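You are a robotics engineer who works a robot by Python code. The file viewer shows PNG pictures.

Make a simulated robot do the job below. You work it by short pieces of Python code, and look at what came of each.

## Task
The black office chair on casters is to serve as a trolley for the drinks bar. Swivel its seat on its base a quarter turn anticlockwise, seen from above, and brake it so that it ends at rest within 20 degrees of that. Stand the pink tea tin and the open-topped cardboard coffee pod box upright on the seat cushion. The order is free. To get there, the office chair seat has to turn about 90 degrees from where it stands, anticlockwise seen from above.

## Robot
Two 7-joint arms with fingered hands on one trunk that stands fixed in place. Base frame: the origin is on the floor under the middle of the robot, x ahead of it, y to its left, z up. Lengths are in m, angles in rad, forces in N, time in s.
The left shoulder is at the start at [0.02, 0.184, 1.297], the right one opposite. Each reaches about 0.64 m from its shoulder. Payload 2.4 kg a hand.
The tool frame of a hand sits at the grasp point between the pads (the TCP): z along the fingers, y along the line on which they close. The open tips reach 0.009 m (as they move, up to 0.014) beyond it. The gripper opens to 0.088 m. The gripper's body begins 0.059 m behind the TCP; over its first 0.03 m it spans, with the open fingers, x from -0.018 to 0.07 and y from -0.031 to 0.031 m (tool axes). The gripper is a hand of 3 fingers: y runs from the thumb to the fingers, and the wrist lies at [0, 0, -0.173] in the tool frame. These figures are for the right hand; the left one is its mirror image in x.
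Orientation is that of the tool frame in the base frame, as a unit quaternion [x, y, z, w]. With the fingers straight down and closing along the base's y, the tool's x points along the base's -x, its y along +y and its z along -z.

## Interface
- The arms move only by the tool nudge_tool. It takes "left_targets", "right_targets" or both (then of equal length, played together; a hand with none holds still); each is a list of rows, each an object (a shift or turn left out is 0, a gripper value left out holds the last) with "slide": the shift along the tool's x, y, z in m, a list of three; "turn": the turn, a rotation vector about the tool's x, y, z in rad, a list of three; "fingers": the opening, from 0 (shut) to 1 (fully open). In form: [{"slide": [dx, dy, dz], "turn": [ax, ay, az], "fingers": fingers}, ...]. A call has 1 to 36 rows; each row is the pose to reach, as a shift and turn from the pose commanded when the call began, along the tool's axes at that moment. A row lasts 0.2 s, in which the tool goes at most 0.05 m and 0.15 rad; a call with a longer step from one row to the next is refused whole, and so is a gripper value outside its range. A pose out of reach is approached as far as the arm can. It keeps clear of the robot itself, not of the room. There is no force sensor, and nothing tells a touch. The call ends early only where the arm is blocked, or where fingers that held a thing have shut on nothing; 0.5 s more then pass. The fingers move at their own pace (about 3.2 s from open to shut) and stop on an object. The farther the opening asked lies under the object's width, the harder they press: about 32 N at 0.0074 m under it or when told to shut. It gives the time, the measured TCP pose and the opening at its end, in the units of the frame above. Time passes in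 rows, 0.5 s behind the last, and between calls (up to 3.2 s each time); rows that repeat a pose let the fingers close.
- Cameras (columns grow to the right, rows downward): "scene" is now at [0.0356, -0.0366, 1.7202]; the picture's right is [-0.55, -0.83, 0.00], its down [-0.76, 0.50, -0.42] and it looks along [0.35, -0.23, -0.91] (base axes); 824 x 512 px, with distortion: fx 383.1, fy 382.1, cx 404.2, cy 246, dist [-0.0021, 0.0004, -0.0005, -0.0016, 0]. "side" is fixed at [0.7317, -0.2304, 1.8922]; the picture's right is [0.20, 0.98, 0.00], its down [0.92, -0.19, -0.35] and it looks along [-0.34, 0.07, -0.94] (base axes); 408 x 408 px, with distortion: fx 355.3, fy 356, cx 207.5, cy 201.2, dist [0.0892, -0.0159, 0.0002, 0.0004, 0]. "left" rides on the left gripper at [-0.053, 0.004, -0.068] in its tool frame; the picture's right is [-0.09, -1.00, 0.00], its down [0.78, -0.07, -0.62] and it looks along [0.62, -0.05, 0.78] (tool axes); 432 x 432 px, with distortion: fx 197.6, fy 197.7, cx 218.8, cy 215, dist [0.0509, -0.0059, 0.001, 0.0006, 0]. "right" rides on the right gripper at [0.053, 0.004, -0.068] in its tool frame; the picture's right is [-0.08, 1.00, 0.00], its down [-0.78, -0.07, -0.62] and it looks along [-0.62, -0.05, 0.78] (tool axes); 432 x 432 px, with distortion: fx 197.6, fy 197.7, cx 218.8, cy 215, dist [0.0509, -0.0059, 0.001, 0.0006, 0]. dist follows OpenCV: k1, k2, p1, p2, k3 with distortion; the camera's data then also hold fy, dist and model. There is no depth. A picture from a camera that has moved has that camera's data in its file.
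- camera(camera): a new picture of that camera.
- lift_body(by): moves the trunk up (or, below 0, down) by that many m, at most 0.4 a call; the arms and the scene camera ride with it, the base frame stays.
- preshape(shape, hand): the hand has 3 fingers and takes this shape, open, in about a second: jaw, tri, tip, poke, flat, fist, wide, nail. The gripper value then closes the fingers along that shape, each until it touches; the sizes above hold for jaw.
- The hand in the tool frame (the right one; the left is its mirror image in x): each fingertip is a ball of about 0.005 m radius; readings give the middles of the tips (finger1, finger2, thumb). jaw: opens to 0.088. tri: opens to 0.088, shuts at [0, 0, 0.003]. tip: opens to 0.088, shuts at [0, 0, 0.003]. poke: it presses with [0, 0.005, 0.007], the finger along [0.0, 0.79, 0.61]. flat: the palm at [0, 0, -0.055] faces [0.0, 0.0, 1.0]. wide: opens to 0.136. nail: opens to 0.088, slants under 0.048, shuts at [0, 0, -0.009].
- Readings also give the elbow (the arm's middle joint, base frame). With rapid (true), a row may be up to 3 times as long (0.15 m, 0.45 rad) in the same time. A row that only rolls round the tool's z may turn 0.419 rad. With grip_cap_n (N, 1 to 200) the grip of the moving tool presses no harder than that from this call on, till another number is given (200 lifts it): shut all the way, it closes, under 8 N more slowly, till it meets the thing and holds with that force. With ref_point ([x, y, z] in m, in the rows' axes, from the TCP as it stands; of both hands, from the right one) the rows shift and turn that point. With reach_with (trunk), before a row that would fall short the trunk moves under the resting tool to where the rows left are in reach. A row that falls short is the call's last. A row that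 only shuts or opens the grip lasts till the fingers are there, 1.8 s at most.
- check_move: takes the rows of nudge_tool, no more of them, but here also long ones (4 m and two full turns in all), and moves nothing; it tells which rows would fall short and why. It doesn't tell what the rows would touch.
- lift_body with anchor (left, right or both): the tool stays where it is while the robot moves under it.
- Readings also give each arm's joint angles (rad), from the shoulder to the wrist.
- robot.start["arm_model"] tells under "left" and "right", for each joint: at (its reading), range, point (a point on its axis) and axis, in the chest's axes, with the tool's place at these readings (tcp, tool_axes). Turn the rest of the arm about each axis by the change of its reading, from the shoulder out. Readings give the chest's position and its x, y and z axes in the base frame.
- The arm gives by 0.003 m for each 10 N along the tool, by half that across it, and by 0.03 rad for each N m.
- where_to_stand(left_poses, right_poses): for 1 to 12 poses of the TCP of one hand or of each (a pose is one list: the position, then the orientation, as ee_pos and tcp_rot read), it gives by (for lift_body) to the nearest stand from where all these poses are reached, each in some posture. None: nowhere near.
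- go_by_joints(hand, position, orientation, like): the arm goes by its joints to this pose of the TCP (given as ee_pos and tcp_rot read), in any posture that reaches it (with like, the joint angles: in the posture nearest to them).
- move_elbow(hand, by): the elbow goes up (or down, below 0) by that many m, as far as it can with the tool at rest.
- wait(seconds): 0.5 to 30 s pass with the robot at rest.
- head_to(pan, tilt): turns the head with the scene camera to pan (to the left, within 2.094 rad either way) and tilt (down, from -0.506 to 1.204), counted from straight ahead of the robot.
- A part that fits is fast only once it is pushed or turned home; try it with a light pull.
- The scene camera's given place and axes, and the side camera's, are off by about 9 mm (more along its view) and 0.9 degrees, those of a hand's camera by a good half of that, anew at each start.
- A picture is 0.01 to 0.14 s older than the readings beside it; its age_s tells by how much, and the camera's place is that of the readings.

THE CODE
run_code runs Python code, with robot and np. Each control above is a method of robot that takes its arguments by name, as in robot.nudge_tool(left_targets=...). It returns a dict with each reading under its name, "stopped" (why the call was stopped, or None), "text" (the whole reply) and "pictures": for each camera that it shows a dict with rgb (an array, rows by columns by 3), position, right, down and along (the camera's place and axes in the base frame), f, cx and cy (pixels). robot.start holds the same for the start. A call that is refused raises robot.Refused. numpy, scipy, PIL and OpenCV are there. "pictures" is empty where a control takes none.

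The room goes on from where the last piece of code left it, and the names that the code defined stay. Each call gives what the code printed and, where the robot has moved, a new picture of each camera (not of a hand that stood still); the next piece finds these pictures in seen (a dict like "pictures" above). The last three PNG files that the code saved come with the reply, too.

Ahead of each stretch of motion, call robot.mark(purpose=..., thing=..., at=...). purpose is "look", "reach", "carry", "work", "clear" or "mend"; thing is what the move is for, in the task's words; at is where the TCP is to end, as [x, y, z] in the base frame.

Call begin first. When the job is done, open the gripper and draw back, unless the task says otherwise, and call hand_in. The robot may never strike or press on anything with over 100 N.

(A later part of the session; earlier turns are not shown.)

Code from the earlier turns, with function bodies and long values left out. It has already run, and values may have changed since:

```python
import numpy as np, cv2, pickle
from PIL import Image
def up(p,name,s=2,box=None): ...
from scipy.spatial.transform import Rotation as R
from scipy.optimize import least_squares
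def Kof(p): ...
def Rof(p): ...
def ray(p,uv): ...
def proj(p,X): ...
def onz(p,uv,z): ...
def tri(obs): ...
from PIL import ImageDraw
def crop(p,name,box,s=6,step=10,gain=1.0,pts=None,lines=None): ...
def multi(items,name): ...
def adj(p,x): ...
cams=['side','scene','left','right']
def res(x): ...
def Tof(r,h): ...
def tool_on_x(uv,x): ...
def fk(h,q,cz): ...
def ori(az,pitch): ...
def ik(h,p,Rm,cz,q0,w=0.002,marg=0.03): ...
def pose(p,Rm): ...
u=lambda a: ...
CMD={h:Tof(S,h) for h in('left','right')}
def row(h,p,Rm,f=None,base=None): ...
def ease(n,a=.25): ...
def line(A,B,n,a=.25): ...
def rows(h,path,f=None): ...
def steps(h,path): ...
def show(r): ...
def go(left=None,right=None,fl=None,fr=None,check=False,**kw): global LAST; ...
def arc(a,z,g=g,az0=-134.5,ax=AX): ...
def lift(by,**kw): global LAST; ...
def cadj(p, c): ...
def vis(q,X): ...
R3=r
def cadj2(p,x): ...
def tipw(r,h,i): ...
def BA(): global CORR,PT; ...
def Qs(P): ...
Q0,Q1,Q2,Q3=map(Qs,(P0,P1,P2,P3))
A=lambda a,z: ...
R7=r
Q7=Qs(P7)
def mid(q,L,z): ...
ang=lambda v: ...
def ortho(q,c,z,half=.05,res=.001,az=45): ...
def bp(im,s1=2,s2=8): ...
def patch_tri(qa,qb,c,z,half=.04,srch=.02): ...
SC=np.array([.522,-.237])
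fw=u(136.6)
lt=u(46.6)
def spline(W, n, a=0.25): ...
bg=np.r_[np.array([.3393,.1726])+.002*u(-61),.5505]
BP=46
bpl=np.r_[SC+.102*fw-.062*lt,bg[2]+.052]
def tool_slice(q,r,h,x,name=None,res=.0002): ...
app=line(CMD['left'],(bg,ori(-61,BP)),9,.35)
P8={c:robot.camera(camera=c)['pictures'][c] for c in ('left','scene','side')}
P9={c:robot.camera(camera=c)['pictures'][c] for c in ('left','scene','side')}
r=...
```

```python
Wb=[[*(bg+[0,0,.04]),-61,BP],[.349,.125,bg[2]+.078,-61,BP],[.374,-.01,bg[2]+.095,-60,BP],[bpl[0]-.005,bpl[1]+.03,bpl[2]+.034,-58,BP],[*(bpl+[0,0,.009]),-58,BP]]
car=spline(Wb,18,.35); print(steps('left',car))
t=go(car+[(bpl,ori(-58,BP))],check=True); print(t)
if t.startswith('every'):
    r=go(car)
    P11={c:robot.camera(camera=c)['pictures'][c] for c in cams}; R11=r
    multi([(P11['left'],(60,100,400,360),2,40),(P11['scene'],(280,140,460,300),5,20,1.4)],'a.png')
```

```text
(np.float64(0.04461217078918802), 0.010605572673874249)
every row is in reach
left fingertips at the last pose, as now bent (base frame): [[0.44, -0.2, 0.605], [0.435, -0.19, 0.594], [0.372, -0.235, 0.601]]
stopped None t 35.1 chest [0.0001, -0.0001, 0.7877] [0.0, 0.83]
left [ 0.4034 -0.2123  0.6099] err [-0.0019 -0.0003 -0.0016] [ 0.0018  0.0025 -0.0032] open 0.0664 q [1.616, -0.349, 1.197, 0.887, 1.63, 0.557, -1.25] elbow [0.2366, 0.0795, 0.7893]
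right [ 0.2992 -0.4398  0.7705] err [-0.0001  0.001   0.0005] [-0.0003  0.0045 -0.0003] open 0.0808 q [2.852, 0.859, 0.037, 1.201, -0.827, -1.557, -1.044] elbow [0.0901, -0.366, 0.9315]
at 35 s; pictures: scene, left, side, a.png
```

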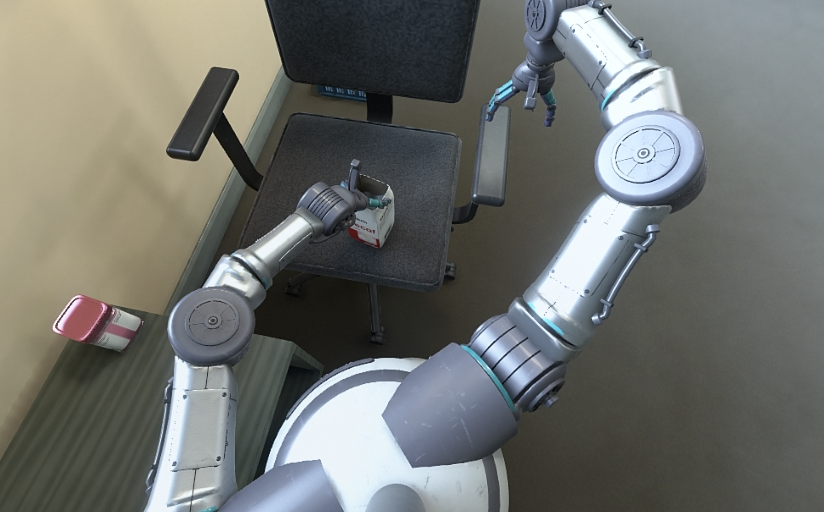

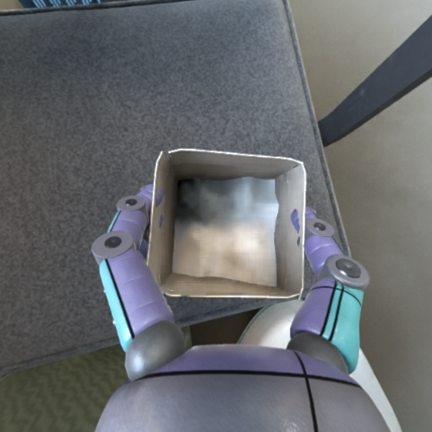

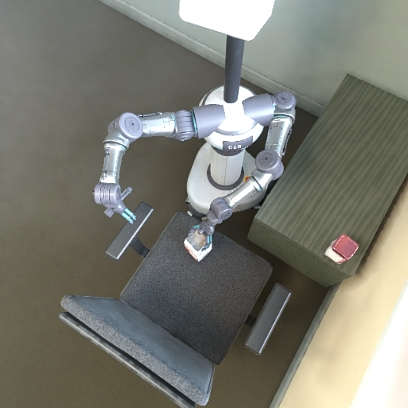

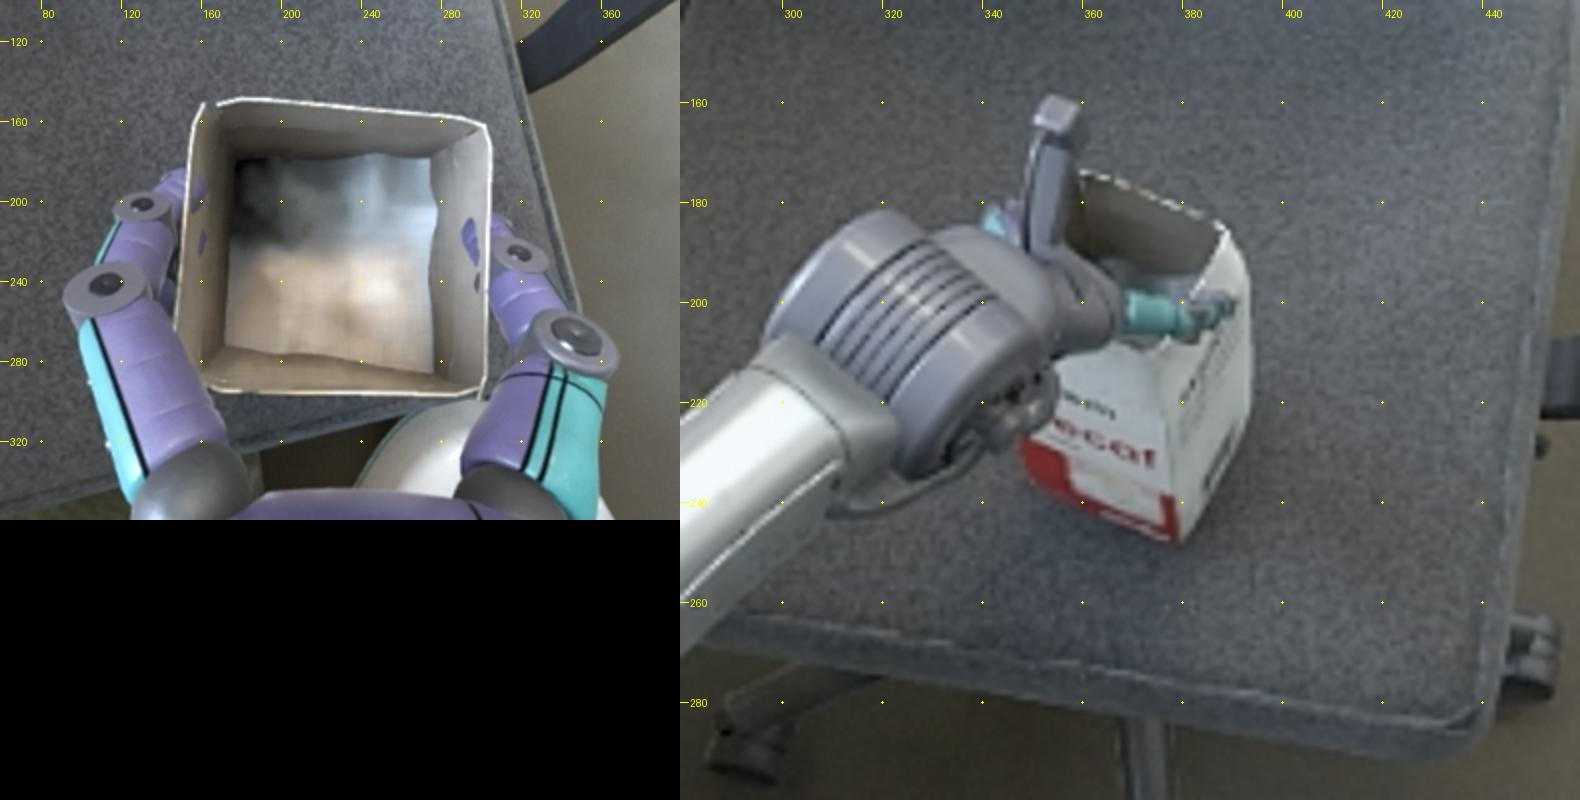

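```python
Q11=Qs(P11)
for c in[(.5,-.25),(.48,-.31),(.53,-.17)]:
    print(c,patch_tri(Q11['left'],Q7['scene'],c,.463,.03,.012))
r=go(line(CMD['left'],(bpl+[0,0,.0005],ori(-58,BP)),4,.4))
P12={c:robot.camera(camera=c)['pictures'][c] for c in cams}; R12=r
def shift(pa,pb,box,k=8):
    a=pa['rgb'].astype(np.float32).mean(2); b=pb['rgb'].astype(np.float32).mean(2)
    f=lambda im:cv2.resize(im,None,fx=5,fy=5,interpolation=cv2.INTER_CUBIC)
    m=cv2.matchTemplate(f(b[box[1]-k:box[3]+k,box[0]-k:box[2]+k]),f(a[box[1]:box[3],box[0]:box[2]]),cv2.TM_CCOEFF_NORMED)
    _,mx,_,loc=cv2.minMaxLoc(m); return round(mx,2),np.array(loc)/5-k
print('box bottom in scene',shift(P11['scene'],P12['scene'],(352,230,384,248)),'expected if free',proj(Q11['scene'],[.36,-.2,.47+R12['left_ee_pos'][2]-R11['left_ee_pos'][2]])-proj(Q11['scene'],[.36,-.2,.47]))
for b in[(155,142,185,170),(280,150,308,175),(280,280,305,302),(160,280,185,300)]: print(shift(P11['left'],P12['left'],b))
multi([(P12['left'],(60,100,400,360),2,40),(P12['scene'],(280,140,460,300),5,20,1.4)],'a.png')
```

```text
(0.5, -0.25) (0.25, (array([ 0.5001, -0.2476,  0.4643]), [array([-1.4,  1.1]), array([ 0.9, -0.3])]))
(0.48, -0.31) (0.27, (array([ 0.4774, -0.3053,  0.4693]), [array([-0.4,  1.5]), array([ 0.4, -0.6])]))
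(0.53, -0.17) (0.46, (array([ 0.5333, -0.1689,  0.459 ]), [array([-1.2, -0.3]), array([0.4, 0.3])]))
stopped None t 36.2 chest [-0.0002, 0.0001, 0.7878] [0.0, 0.83]
left [ 0.4027 -0.2133  0.6064] err [-0.0026 -0.0013  0.0034] [-0.0042  0.0008 -0.0031] open 0.0668 q [1.602, -0.349, 1.189, 0.883, 1.62, 0.538, -1.244] elbow [0.2378, 0.0818, 0.7842]
right [ 0.2989 -0.4396  0.7707] err [-0.0004  0.0012  0.0007] [-0.0029  0.0034 -0.0003] open 0.0808 q [2.852, 0.859, 0.037, 1.203, -0.829, -1.557, -1.044] elbow [0.0901, -0.366, 0.9315]
box bottom in scene (0.99, array([0.2, 0.6])) expected if free [[0.0793 0.6816]]
(0.97, array([-2. , -1.4]))
(0.98, array([-0.2, -1.6]))
(0.78, array([0.8, 0.4]))
(0.75, array([8. , 0.8]))
at 36 s; pictures: scene, left, side, a.png
```

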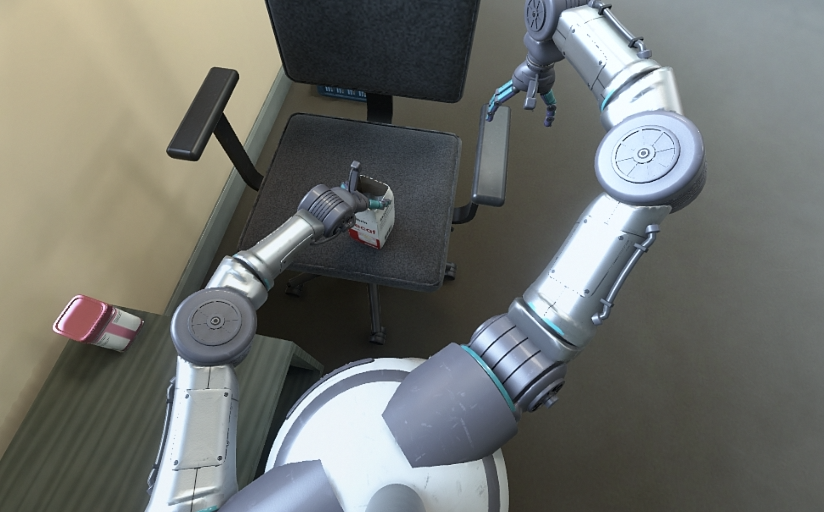

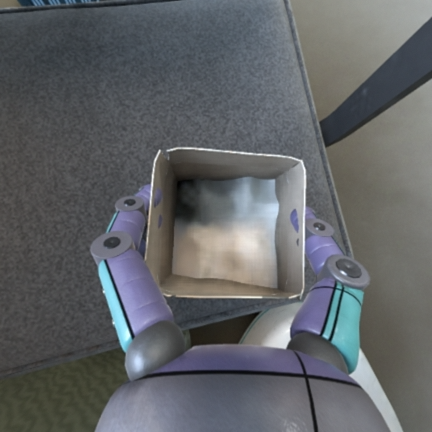

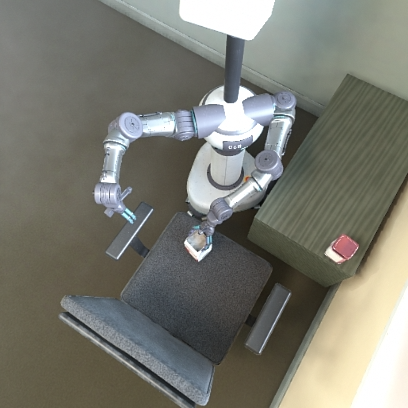

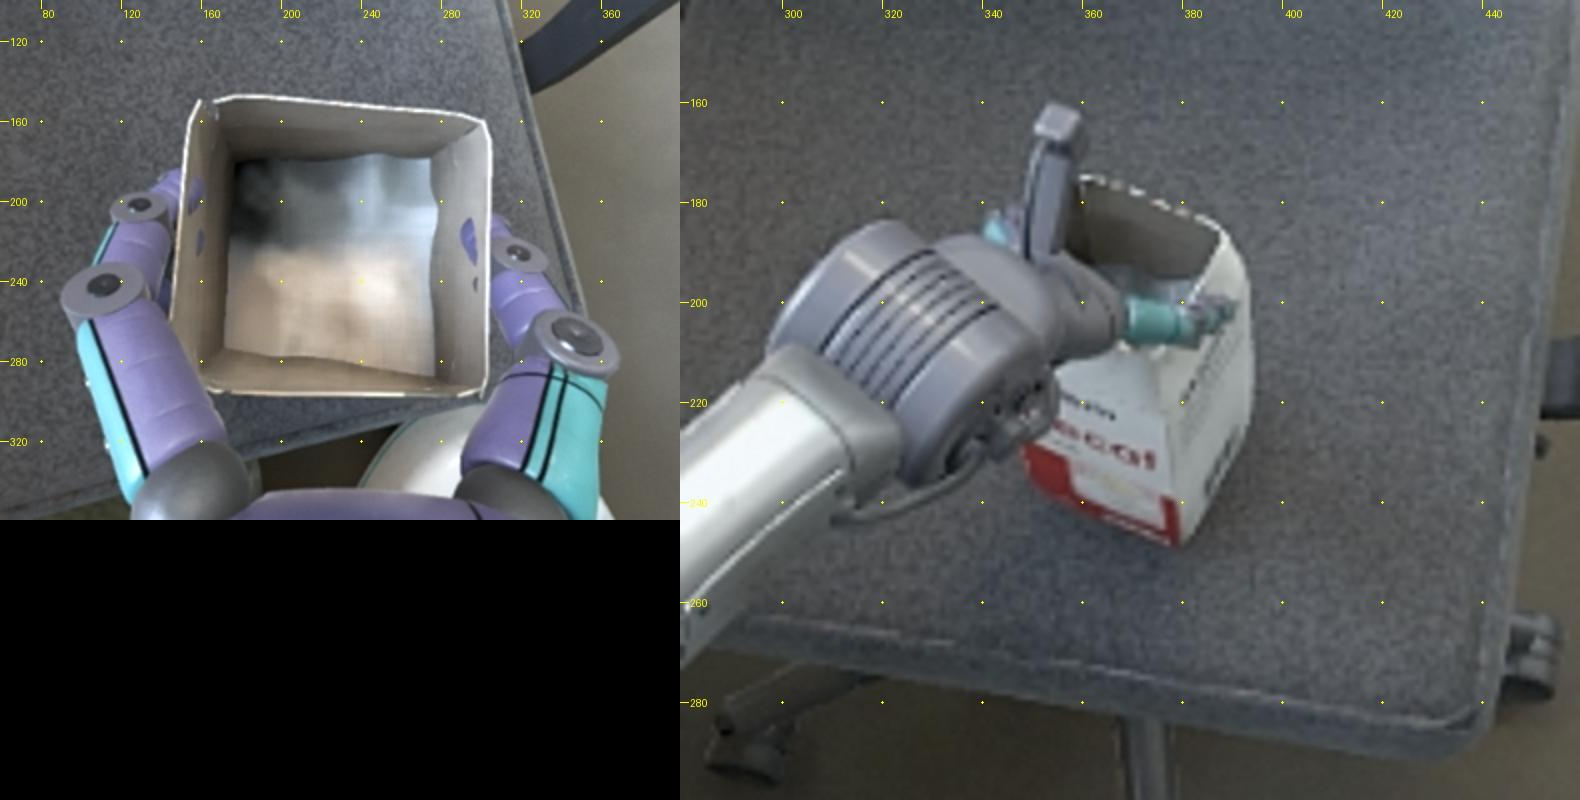

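```python
def simq(path,q,every=3):
    out=[]
    for i,(p,Rm) in enumerate(path):
        q,e,el=ik('left',p,Rm,.7877,q,w=.001); out.append(q)
        if i%every==0 or i==len(path)-1: print(i,p,np.round(q,2),round(e,4),np.round(el,2))
    return q
TP=35; TAZ=-28
tc=np.array([.5162,.3464])
tg=np.r_[tc-.017*u(38),.488]; tpre=tg-.065*ori(38,TP)[:,2]
tpl=np.r_[SC+.10*fw+.062*lt-.017*u(TAZ),tg[2]+.054]
b0=np.array([.4035,-.2128,.6065])
Wr=[[*b0,-58,BP],[*(b0+np.r_[-.04*u(-58),.05]),-56,BP],[.41,-.05,.665,-35,42],[.44,.15,.61,5,38],[*tpre,38,TP]]
back=spline(Wr,24,.3); print(steps('left',back))
q=simq(back,np.array(LAST['left_joint angles']))
q=simq(line((tpre,ori(38,TP)),(tg,ori(38,TP)),4),q)
Wt=[[*tg,38,TP],[tg[0]-.003,tg[1]-.005,tg[2]+.05,37,TP],[.505,.19,tg[2]+.095,15,TP],[tpl[0]+.005,tpl[1]+.03,tpl[2]+.034,TAZ+2,TP],[*(tpl+[0,0,.009]),TAZ,TP]]
q=simq(spline(Wt,24,.3),q)
print(go(back,check=True))
```

```text
(np.float64(0.03840657600080327), 0.129854689876841)
0 [ 0.4024 -0.2121  0.6086] [ 1.61 -0.35  1.19  0.89  1.62  0.54 -1.23] 0.0 [0.24 0.08 0.79]
3 [ 0.3884 -0.1984  0.6392] [ 1.77 -0.25  1.17  1.15  1.54  0.55 -1.01] 0.0 [0.24 0.1  0.82]
6 [ 0.387  -0.1465  0.6609] [ 1.91 -0.05  1.14  1.48  1.34  0.56 -0.66] 0.0 [0.25 0.15 0.86]
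9 [ 0.4115 -0.0413  0.6648] [ 1.92  0.29  1.13  1.82  0.92  0.76 -0.19] 0.0 [0.25 0.23 0.86]
12 [0.4282 0.0661 0.6412] [1.86 0.54 1.07 1.99 0.67 0.99 0.09] 0.0 [0.23 0.29 0.84]
15 [0.4427 0.1693 0.6022] [1.76 0.7  0.99 1.96 0.51 1.14 0.29] 0.0 [0.22 0.32 0.81]
18 [0.4542 0.2524 0.559 ] [1.62 0.75 0.95 1.75 0.44 1.18 0.44] 0.0 [0.21 0.33 0.78]
21 [0.4598 0.2952 0.5309] [1.53 0.73 0.95 1.57 0.44 1.16 0.52] 0.0 [0.21 0.33 0.76]
23 [0.4608 0.3032 0.5253] [1.51 0.72 0.95 1.52 0.44 1.16 0.53] 0.0 [0.21 0.33 0.76]
0 [0.4678 0.3086 0.5191] [1.48 0.7  0.95 1.46 0.44 1.11 0.53] 0.0 [0.21 0.32 0.76]
3 [0.5028 0.3359 0.488 ] [1.35 0.57 0.97 1.02 0.49 0.84 0.46] 0.0 [0.22 0.3  0.73]
0 [0.5027 0.3359 0.4899] [1.36 0.58 0.97 1.03 0.49 0.85 0.46] 0.0 [0.22 0.3  0.73]
3 [0.5007 0.3344 0.5173] [1.45 0.64 0.96 1.18 0.51 0.91 0.42] 0.0 [0.22 0.31 0.75]
6 [0.5006 0.3141 0.5544] [1.57 0.7  0.97 1.36 0.54 0.98 0.35] 0.0 [0.22 0.32 0.77]
9 [0.5047 0.2164 0.5814] [1.65 0.61 0.99 1.54 0.52 1.01 0.29] 0.0 [0.23 0.3  0.79]
12 [0.5017 0.1099 0.5825] [1.64 0.43 1.02 1.55 0.49 0.94 0.24] 0.0 [0.25 0.26 0.79]
15 [ 0.491  -0.0092  0.5801] [1.6  0.17 1.05 1.41 0.51 0.77 0.12] 0.0 [0.26 0.2  0.78]
18 [ 0.4816 -0.0875  0.5756] [ 1.56 -0.05  1.05  1.19  0.59  0.64  0.01] 0.0 [0.26 0.15 0.77]
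21 [ 0.4777 -0.1116  0.5557] [ 1.48 -0.15  1.04  1.04  0.58  0.59 -0.02] 0.0 [0.25 0.13 0.75]
23 [ 0.4769 -0.1153  0.551 ] [ 1.46 -0.17  1.03  1.01  0.58  0.58 -0.02] 0.0 [0.25 0.12 0.75]
every row is in reach
left fingertips at the last pose, as now bent (base frame): [[0.444, 0.337, 0.53], [0.435, 0.333, 0.517], [0.486, 0.274, 0.524]]
at 36 s; pictures: scene, side
```

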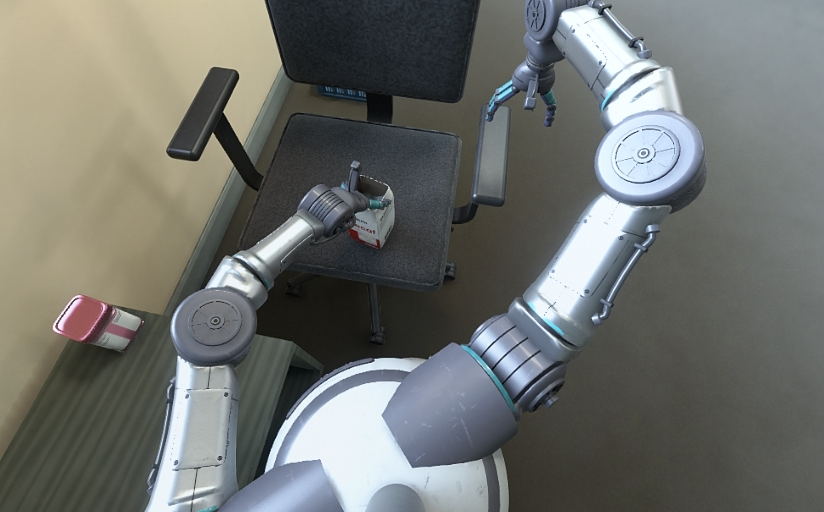

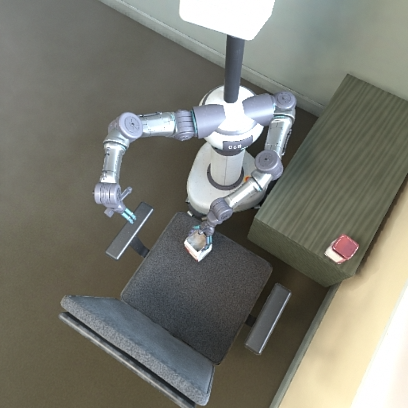

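```python
b1=b0+np.r_[-.04*u(-58),.05]
robot.mark(purpose="clear",thing="cardboard coffee pod box",at=[float(v) for v in b1])
path=line(CMD['left'],(b0,ori(-58,BP)),5,.4)+line((b0,ori(-58,BP)),(b1,ori(-58,BP)),6,.4)
r=go(path,fl=[.94]*8+[1.]*3)
if not r['stopped']:
    robot.mark(purpose="reach",thing="pink tea tin",at=[float(v) for v in tg])
    back=spline([[*b1,-58,BP],[.41,-.05,.665,-35,42],[.44,.15,.61,5,38],[*tpre,38,TP]],19,.3); print(steps('left',back))
    r=go(back,fl=1.)
    P13={c:robot.camera(camera=c)['pictures'][c] for c in cams}; R13=r; Q13=Qs(P13)
    Image.fromarray(np.hstack([ortho(q,tc,.525,.07,.00025,38) for q in(Q13['left'],Q2['left'],Q7['scene'])])).save('b.png')
```

```text
stopped None t 39.5 chest [-0.0, 0.0, 0.7877] [0.0, 0.83]
left [ 0.3814 -0.179   0.6575] err [-0.0009 -0.0001  0.001 ] [-0.0006 -0.0004 -0.0009] open 0.0879 q [1.855, -0.15, 1.183, 1.321, 1.52, 0.553, -0.935] elbow [0.2448, 0.1267, 0.844]
right [ 0.2991 -0.4397  0.7706] err [-0.0002  0.0011  0.0006] [-0.0003  0.0045 -0.0003] open 0.0808 q [2.852, 0.859, 0.037, 1.201, -0.827, -1.557, -1.044] elbow [0.0901, -0.366, 0.9315]
(np.float64(0.042629371894430425), 0.14199474096470344)
stopped None t 43.8 chest [-0.0, 0.0, 0.7876] [0.0, 0.83]
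left [0.4616 0.3023 0.5244] err [ 0.0008 -0.0009 -0.0009] [-0.0071  0.0018 -0.0028] open 0.0879 q [1.56, 0.695, 0.866, 1.525, 0.473, 1.126, 0.586] elbow [0.2148, 0.3242, 0.7667]
right [ 0.2991 -0.4397  0.7707] err [-0.0002  0.0011  0.0007] [-0.0003  0.0045 -0.0003] open 0.0808 q [2.852, 0.859, 0.037, 1.201, -0.827, -1.557, -1.044] elbow [0.0901, -0.366, 0.9315]
at 44 s; pictures: scene, left, side, b.png
```

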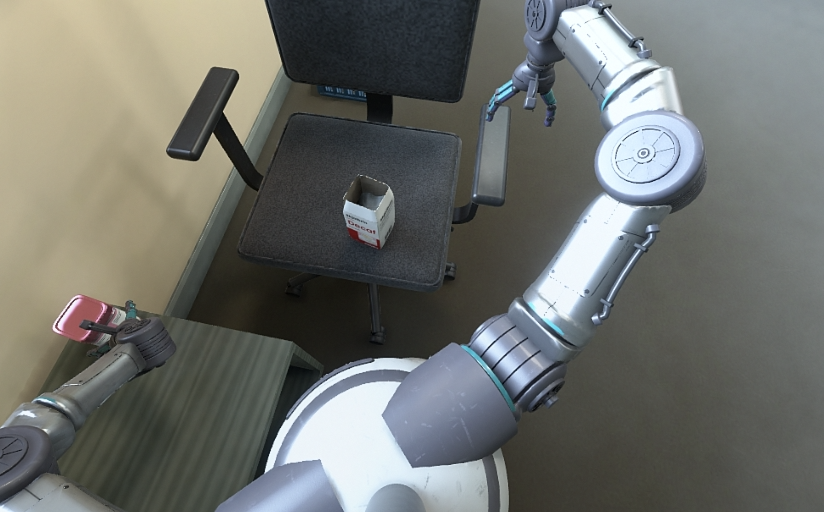

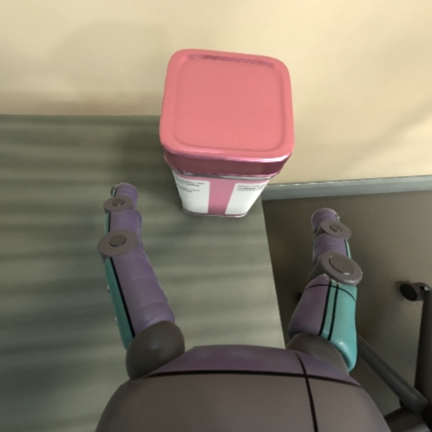

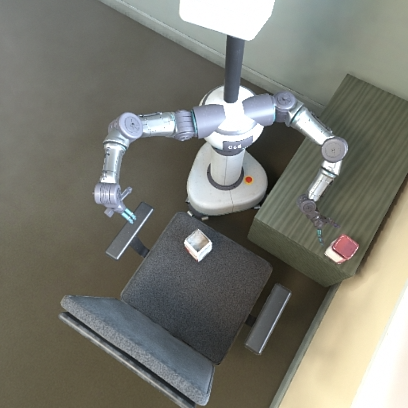

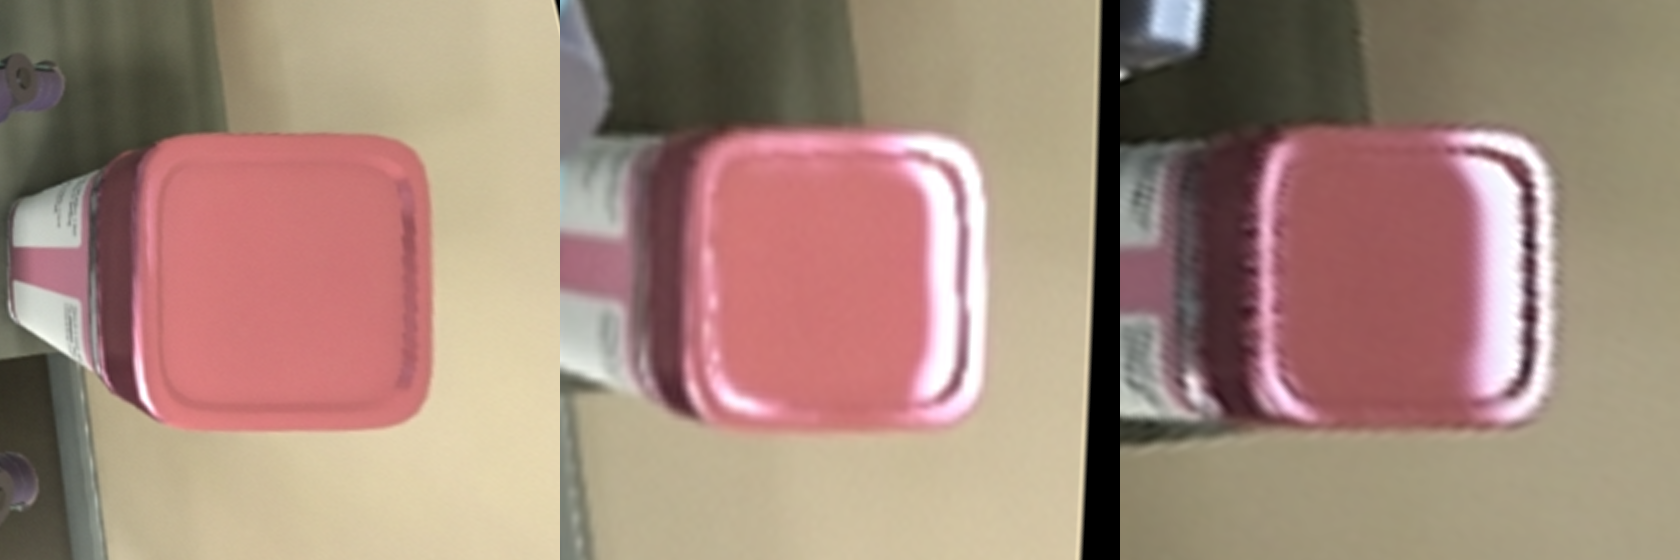

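```python
TP=30; TAZ=-29
tg=np.r_[tc-.0155*u(38)+.001*u(128),.479]
tpl=np.r_[SC+.095*fw+.078*lt-.016*u(TAZ),tg[2]+.054]
app=line(CMD['left'],(tg,ori(38,TP)),8,.35)
Wt=[[*(tg+[0,0,.035]),38,TP],[tg[0]-.002,tg[1]-.035,tg[2]+.072,34,TP],[.507,.17,tg[2]+.097,13,TP],[tpl[0]+.004,tpl[1]+.03,tpl[2]+.034,TAZ+2,TP],[*(tpl+[0,0,.009]),TAZ,TP]]
car=spline(Wt,21,.3)
t=go(app+[(tg+[0,0,.035],ori(38,TP))]+car+[(tpl-[0,0,.004],ori(TAZ,TP))],check=True); print(t)
q=simq(app+car,np.array(LAST['left_joint angles']),7)
if t.startswith('every'):
    r=go(app,fl=[1,1,1,1,1,.96,.96,.96])
    P14={c:robot.camera(camera=c)['pictures'][c] for c in cams}; R14=r
    print(r['left_fingertips'])
    up(P14['left'],'a.png',2)
```

```text
every row is in reach
left fingertips at the last pose, as now bent (base frame): [[0.521, -0.069, 0.534], [0.515, -0.065, 0.52], [0.469, -0.153, 0.528]]
0 [0.4623 0.3043 0.5237] [1.55 0.69 0.86 1.51 0.47 1.12 0.59] 0.0 [0.22 0.32 0.77]
7 [0.5034 0.3376 0.479 ] [1.32 0.51 0.87 0.96 0.4  0.85 0.63] 0.0 [0.23 0.28 0.72]
14 [0.5035 0.2543 0.5661] [1.63 0.59 0.88 1.48 0.43 1.06 0.5 ] 0.0 [0.23 0.3  0.78]
21 [ 0.5011 -0.0092  0.5722] [1.59 0.14 0.95 1.35 0.32 0.71 0.33] 0.0 [0.26 0.2  0.78]
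28 [ 0.4926 -0.1073  0.542 ] [ 1.43 -0.19  0.93  0.91  0.35  0.47  0.23] 0.0 [0.25 0.12 0.74]
stopped None t 45.6 chest [-0.0, 0.0, 0.7876] [0.0, 0.83]
left [0.5041 0.3368 0.478 ] err [ 0.0007 -0.0008 -0.001 ] [ 0.0021  0.0033 -0.0008] open 0.0848 q [1.323, 0.511, 0.862, 0.969, 0.401, 0.857, 0.632] elbow [0.2258, 0.284, 0.7165]
right [ 0.2991 -0.4397  0.7706] err [-0.0002  0.0011  0.0006] [-0.0003  0.0045 -0.0003] open 0.0808 q [2.852, 0.859, 0.037, 1.201, -0.827, -1.557, -1.044] elbow [0.0901, -0.366, 0.9315]
[[-0.0084, 0.0467, 0.0037], [0.0081, 0.0477, 0.0023], [0.0002, -0.0483, 0.0026]]
at 46 s; pictures: scene, left, side, a.png
```

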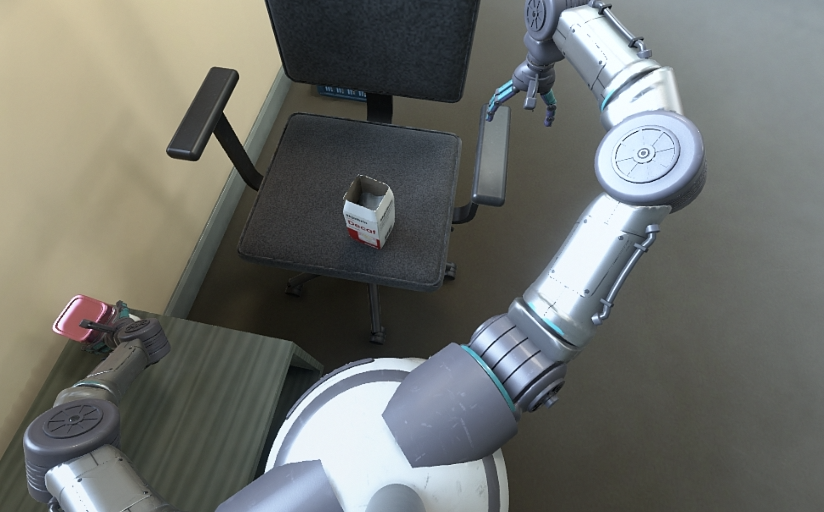

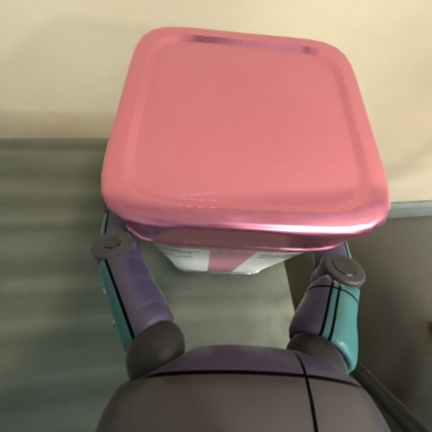

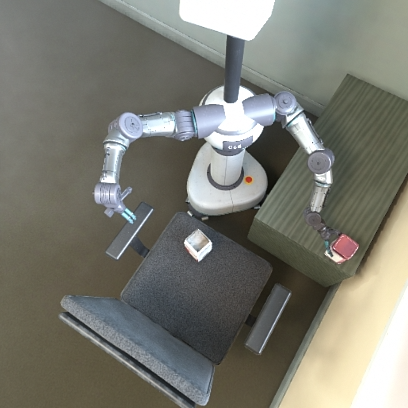

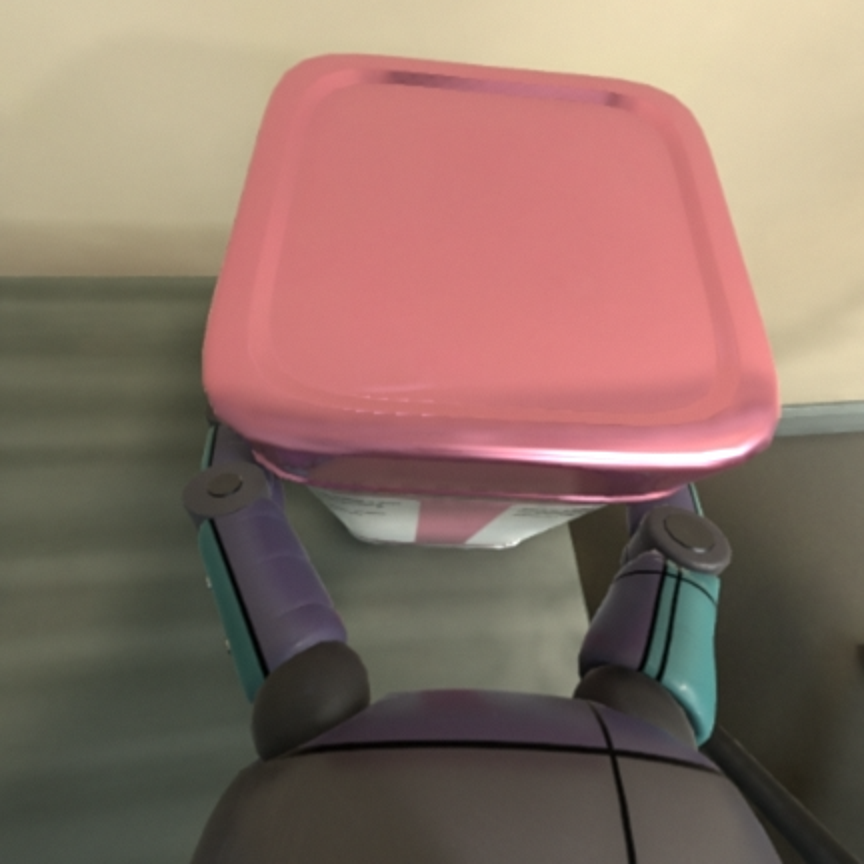

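```python
r=go([CMD['left']],fl=.66,grip_cap_n=22)
print(r['left_fingertips'])
P15={c:robot.camera(camera=c)['pictures'][c] for c in ('left','scene','side')}; R15=r
s1=shift(P14['left'],P15['left'],(135,20,180,60),15); print(s1)
if .062<r['left_opening']<.08 and np.abs(s1[1]).max()<12:
    robot.mark(purpose="carry",thing="pink tea tin",at=[float(v) for v in tpl])
    r=go(line(CMD['left'],(tg+[0,0,.035],ori(38,TP)),5,.4))
    P16={c:robot.camera(camera=c)['pictures'][c] for c in ('left','scene','side')}; R16=r
    multi([(P15['left'],(60,0,420,360),2,40),(P16['left'],(60,0,420,360),2,40)],'a.png')
```

```text
stopped None t 46.9 chest [-0.0, 0.0, 0.7876] [0.0, 0.83]
left [0.5039 0.3364 0.4783] err [ 0.0005 -0.0012 -0.0007] [ 0.0014  0.0031 -0.0034] open 0.0685 q [1.325, 0.511, 0.862, 0.972, 0.4, 0.859, 0.632] elbow [0.2283, 0.2851, 0.7222]
right [ 0.299  -0.4397  0.7706] err [-0.0003  0.0011  0.0006] [-0.0003  0.0045 -0.0003] open 0.0808 q [2.852, 0.859, 0.037, 1.201, -0.827, -1.557, -1.044] elbow [0.0901, -0.366, 0.9315]
[[-0.0081, 0.0393, 0.0037], [0.0081, 0.0394, 0.0038], [-0.0001, -0.0401, 0.0037]]
(1.0, array([-0.8, -2.4]))
stopped None t 48.3 chest [-0.0004, -0.0003, 0.7886] [0.0, 0.83]
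left [0.5034 0.3374 0.5146] err [ 0.     -0.0002  0.0006] [-0.0001  0.0044 -0.0014] open 0.0677 q [1.436, 0.611, 0.901, 1.157, 0.414, 0.939, 0.55] elbow [0.2223, 0.3065, 0.7437]
right [ 0.2992 -0.4396  0.7706] err [-0.0001  0.0012  0.0006] [-0.0003  0.0045 -0.0003] open 0.0808 q [2.852, 0.859, 0.035, 1.204, -0.829, -1.555, -1.042] elbow [0.0901, -0.366, 0.9315]
at 48 s; pictures: scene, left, side, a.png
```

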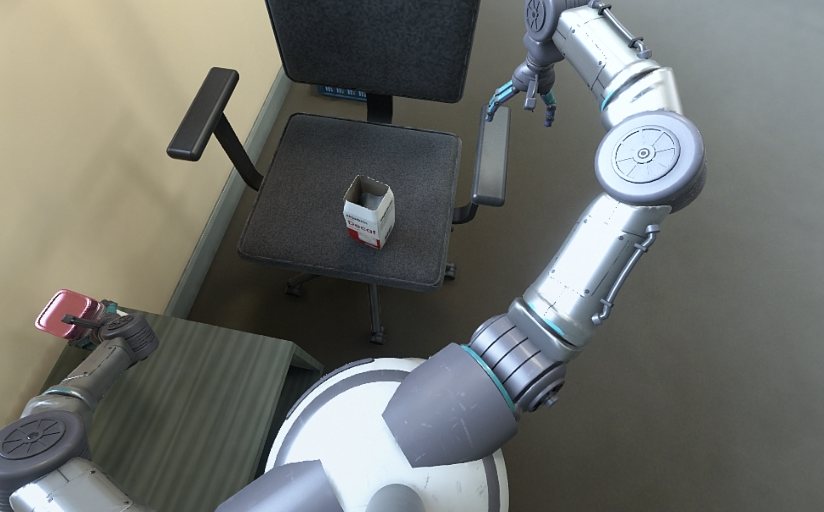

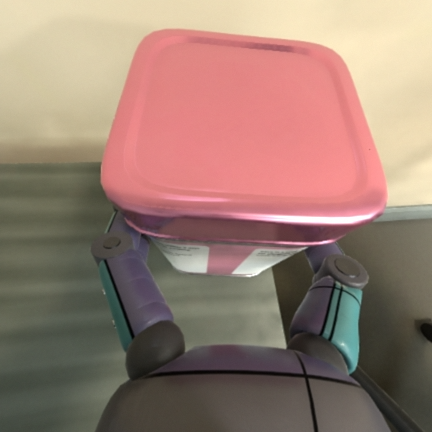

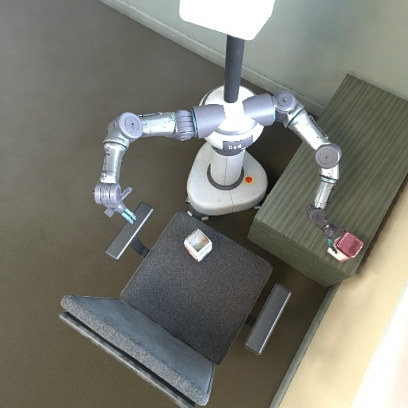

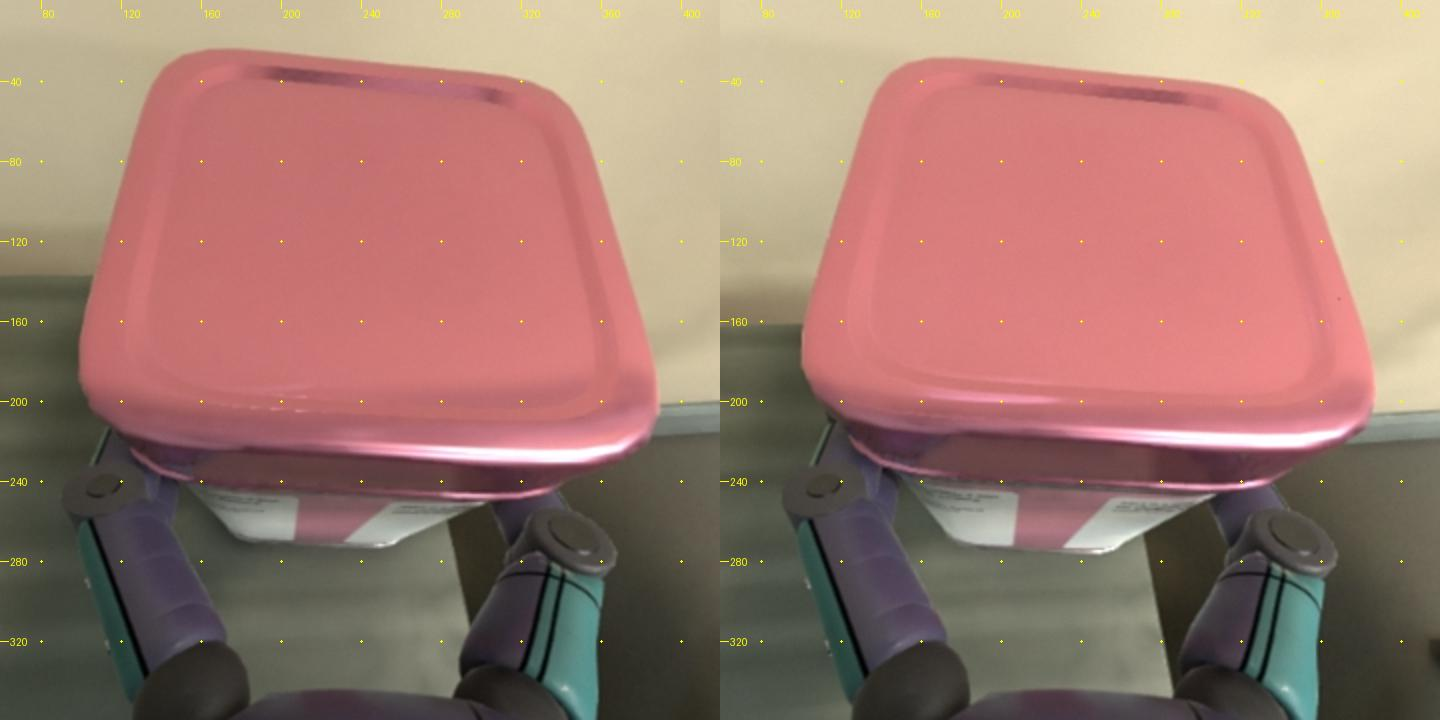

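```python
TP2=27.5
Wt=[[*(tg+[0,0,.035]),38,TP],[tg[0]-.002,tg[1]-.035,tg[2]+.074,34,TP],[.507,.17,tg[2]+.1,13,29],[tpl[0]+.004,tpl[1]+.03,tpl[2]+.038,TAZ+2,TP2],[*(tpl+[0,0,.015]),TAZ,TP2]]
car=spline(Wt,20,.3); print(steps('left',car))
t=go(car+[(tpl-[0,0,.004],ori(TAZ,25))],check=True); print(t)
if t.startswith('every'):
    r=go(car,fl=.62,grip_cap_n=27)
    print(r['left_fingertips'])
    P17={c:robot.camera(camera=c)['pictures'][c] for c in cams}; R17=r
    multi([(P17['left'],(60,0,420,360),2,40),(P17['scene'],(250,140,430,290),5,20,1.4)],'a.png')
```

```text
(np.float64(0.044236999832784986), 0.1362759159366165)
every row is in reach
left fingertips at the last pose, as now bent (base frame): [[0.516, -0.077, 0.535], [0.51, -0.074, 0.52], [0.475, -0.144, 0.528]]
stopped None t 52.8 chest [-0.0003, 0.0002, 0.7857] [0.0, 0.83]
left [ 0.4904 -0.1057  0.5486] err [-0.0022  0.0016  0.0006] [0.004  0.0026 0.0022] open 0.0646 q [1.443, -0.155, 0.958, 0.986, 0.253, 0.536, 0.295] elbow [0.2491, 0.1278, 0.7399]
right [ 0.2992 -0.4398  0.7705] err [-0.0001  0.001   0.0005] [-0.0003  0.0045 -0.0003] open 0.0808 q [2.85, 0.855, 0.038, 1.194, -0.826, -1.564, -1.047] elbow [0.0918, -0.365, 0.9285]
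[[-0.0081, 0.0393, 0.0037], [0.0076, 0.0382, 0.0036], [-0.0002, -0.0391, 0.0032]]
at 53 s; pictures: scene, left, side, a.png
```

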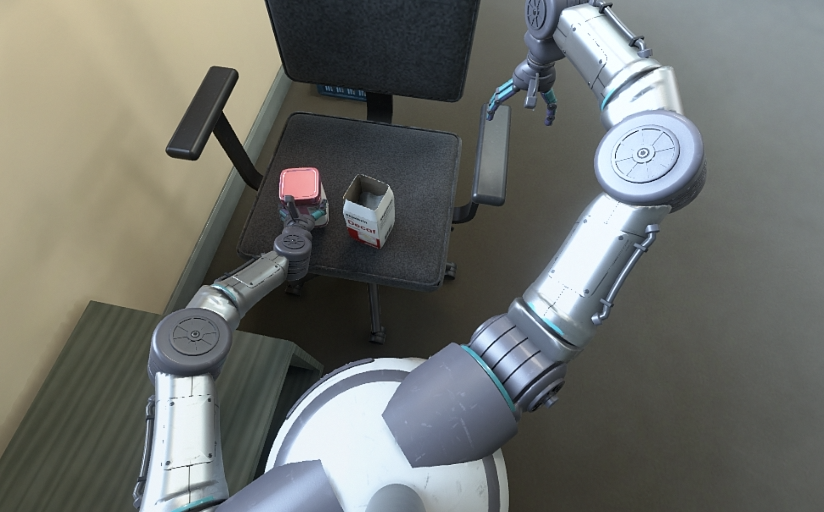

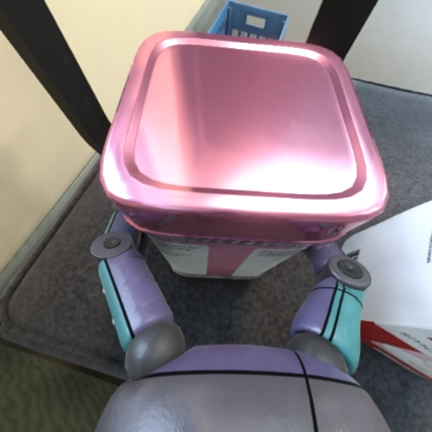

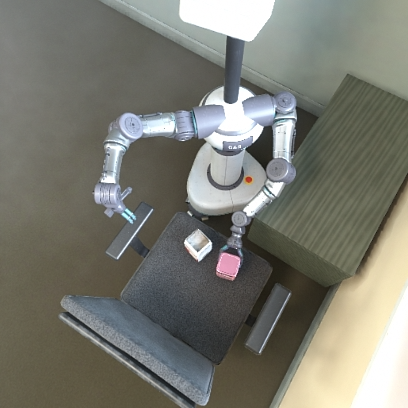

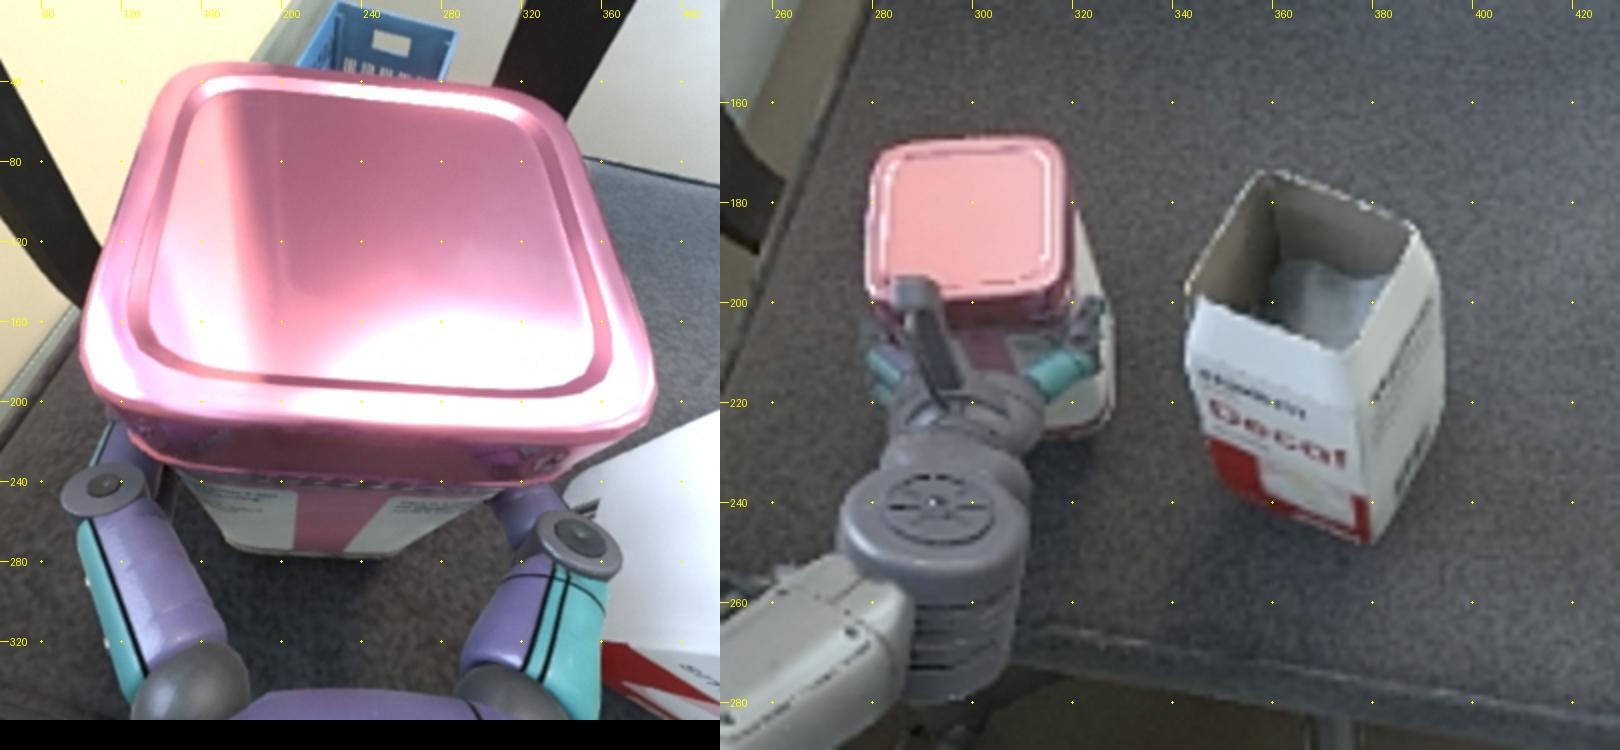

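```python
q15=cadj2(P15['left'],CORR['left']); p15,_=Tof(R15,'left')
pts=np.array([np.r_[tc+.037*u(38),.524],np.r_[tc-.037*u(38),.508],np.r_[tc-.036*u(38),.412],np.r_[tc-.036*u(38),.523]])
dv=np.array([6.5,-5.5,5.0,-10.5]); v0=proj(q15,pts)[:,1]
f=lambda x:proj(q15,R.from_rotvec(np.r_[u(128),0]*x[0]).apply(pts-p15)+p15+np.r_[x[1]*u(38),x[2]])[:,1]-v0-dv
s=least_squares(f,[0,0,0]); print(np.degrees(s.x[0]),s.x[1:],s.fun)
TP3=float(np.clip(30-np.degrees(s.x[0]),25.5,28))
zt=p15[2]+.0545+float(np.clip(-s.x[2],0,.002))-.0012
r=go(line(CMD['left'],(np.r_[tpl[:2],zt],ori(TAZ,TP3)),5,.4))
P18={c:robot.camera(camera=c)['pictures'][c] for c in cams}; R18=r
multi([(P17['left'],(60,0,420,360),2,40),(P18['left'],(60,0,420,360),2,40)],'a.png')
for b in[(135,25,180,60),(190,255,260,285),(340,195,390,235)]: print(shift(P17['left'],P18['left'],b,12))
```

```text
3.1727423564399975 [-0.     -0.0004] [-0.012  -0.1646  0.066   0.1163]
stopped None t 53.9 chest [-0.0005, 0.0003, 0.7858] [0.0, 0.83]
left [ 0.4917 -0.1081  0.5337] err [-0.0009 -0.0008  0.0017] [ 0.0012 -0.0009 -0.0057] open 0.0646 q [1.375, -0.171, 0.967, 0.909, 0.161, 0.503, 0.332] elbow [0.2444, 0.125, 0.7257]
right [ 0.299  -0.4397  0.7707] err [-0.0003  0.0011  0.0007] [-0.0029  0.0034 -0.0003] open 0.0808 q [2.85, 0.855, 0.038, 1.194, -0.826, -1.564, -1.047] elbow [0.0918, -0.365, 0.9285]
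(0.98, array([-0.4, -0.8]))
(0.99, array([ 0.2, -0.2]))
(0.99, array([0.8, 0.4]))
at 54 s; pictures: scene, left, side, a.png
```

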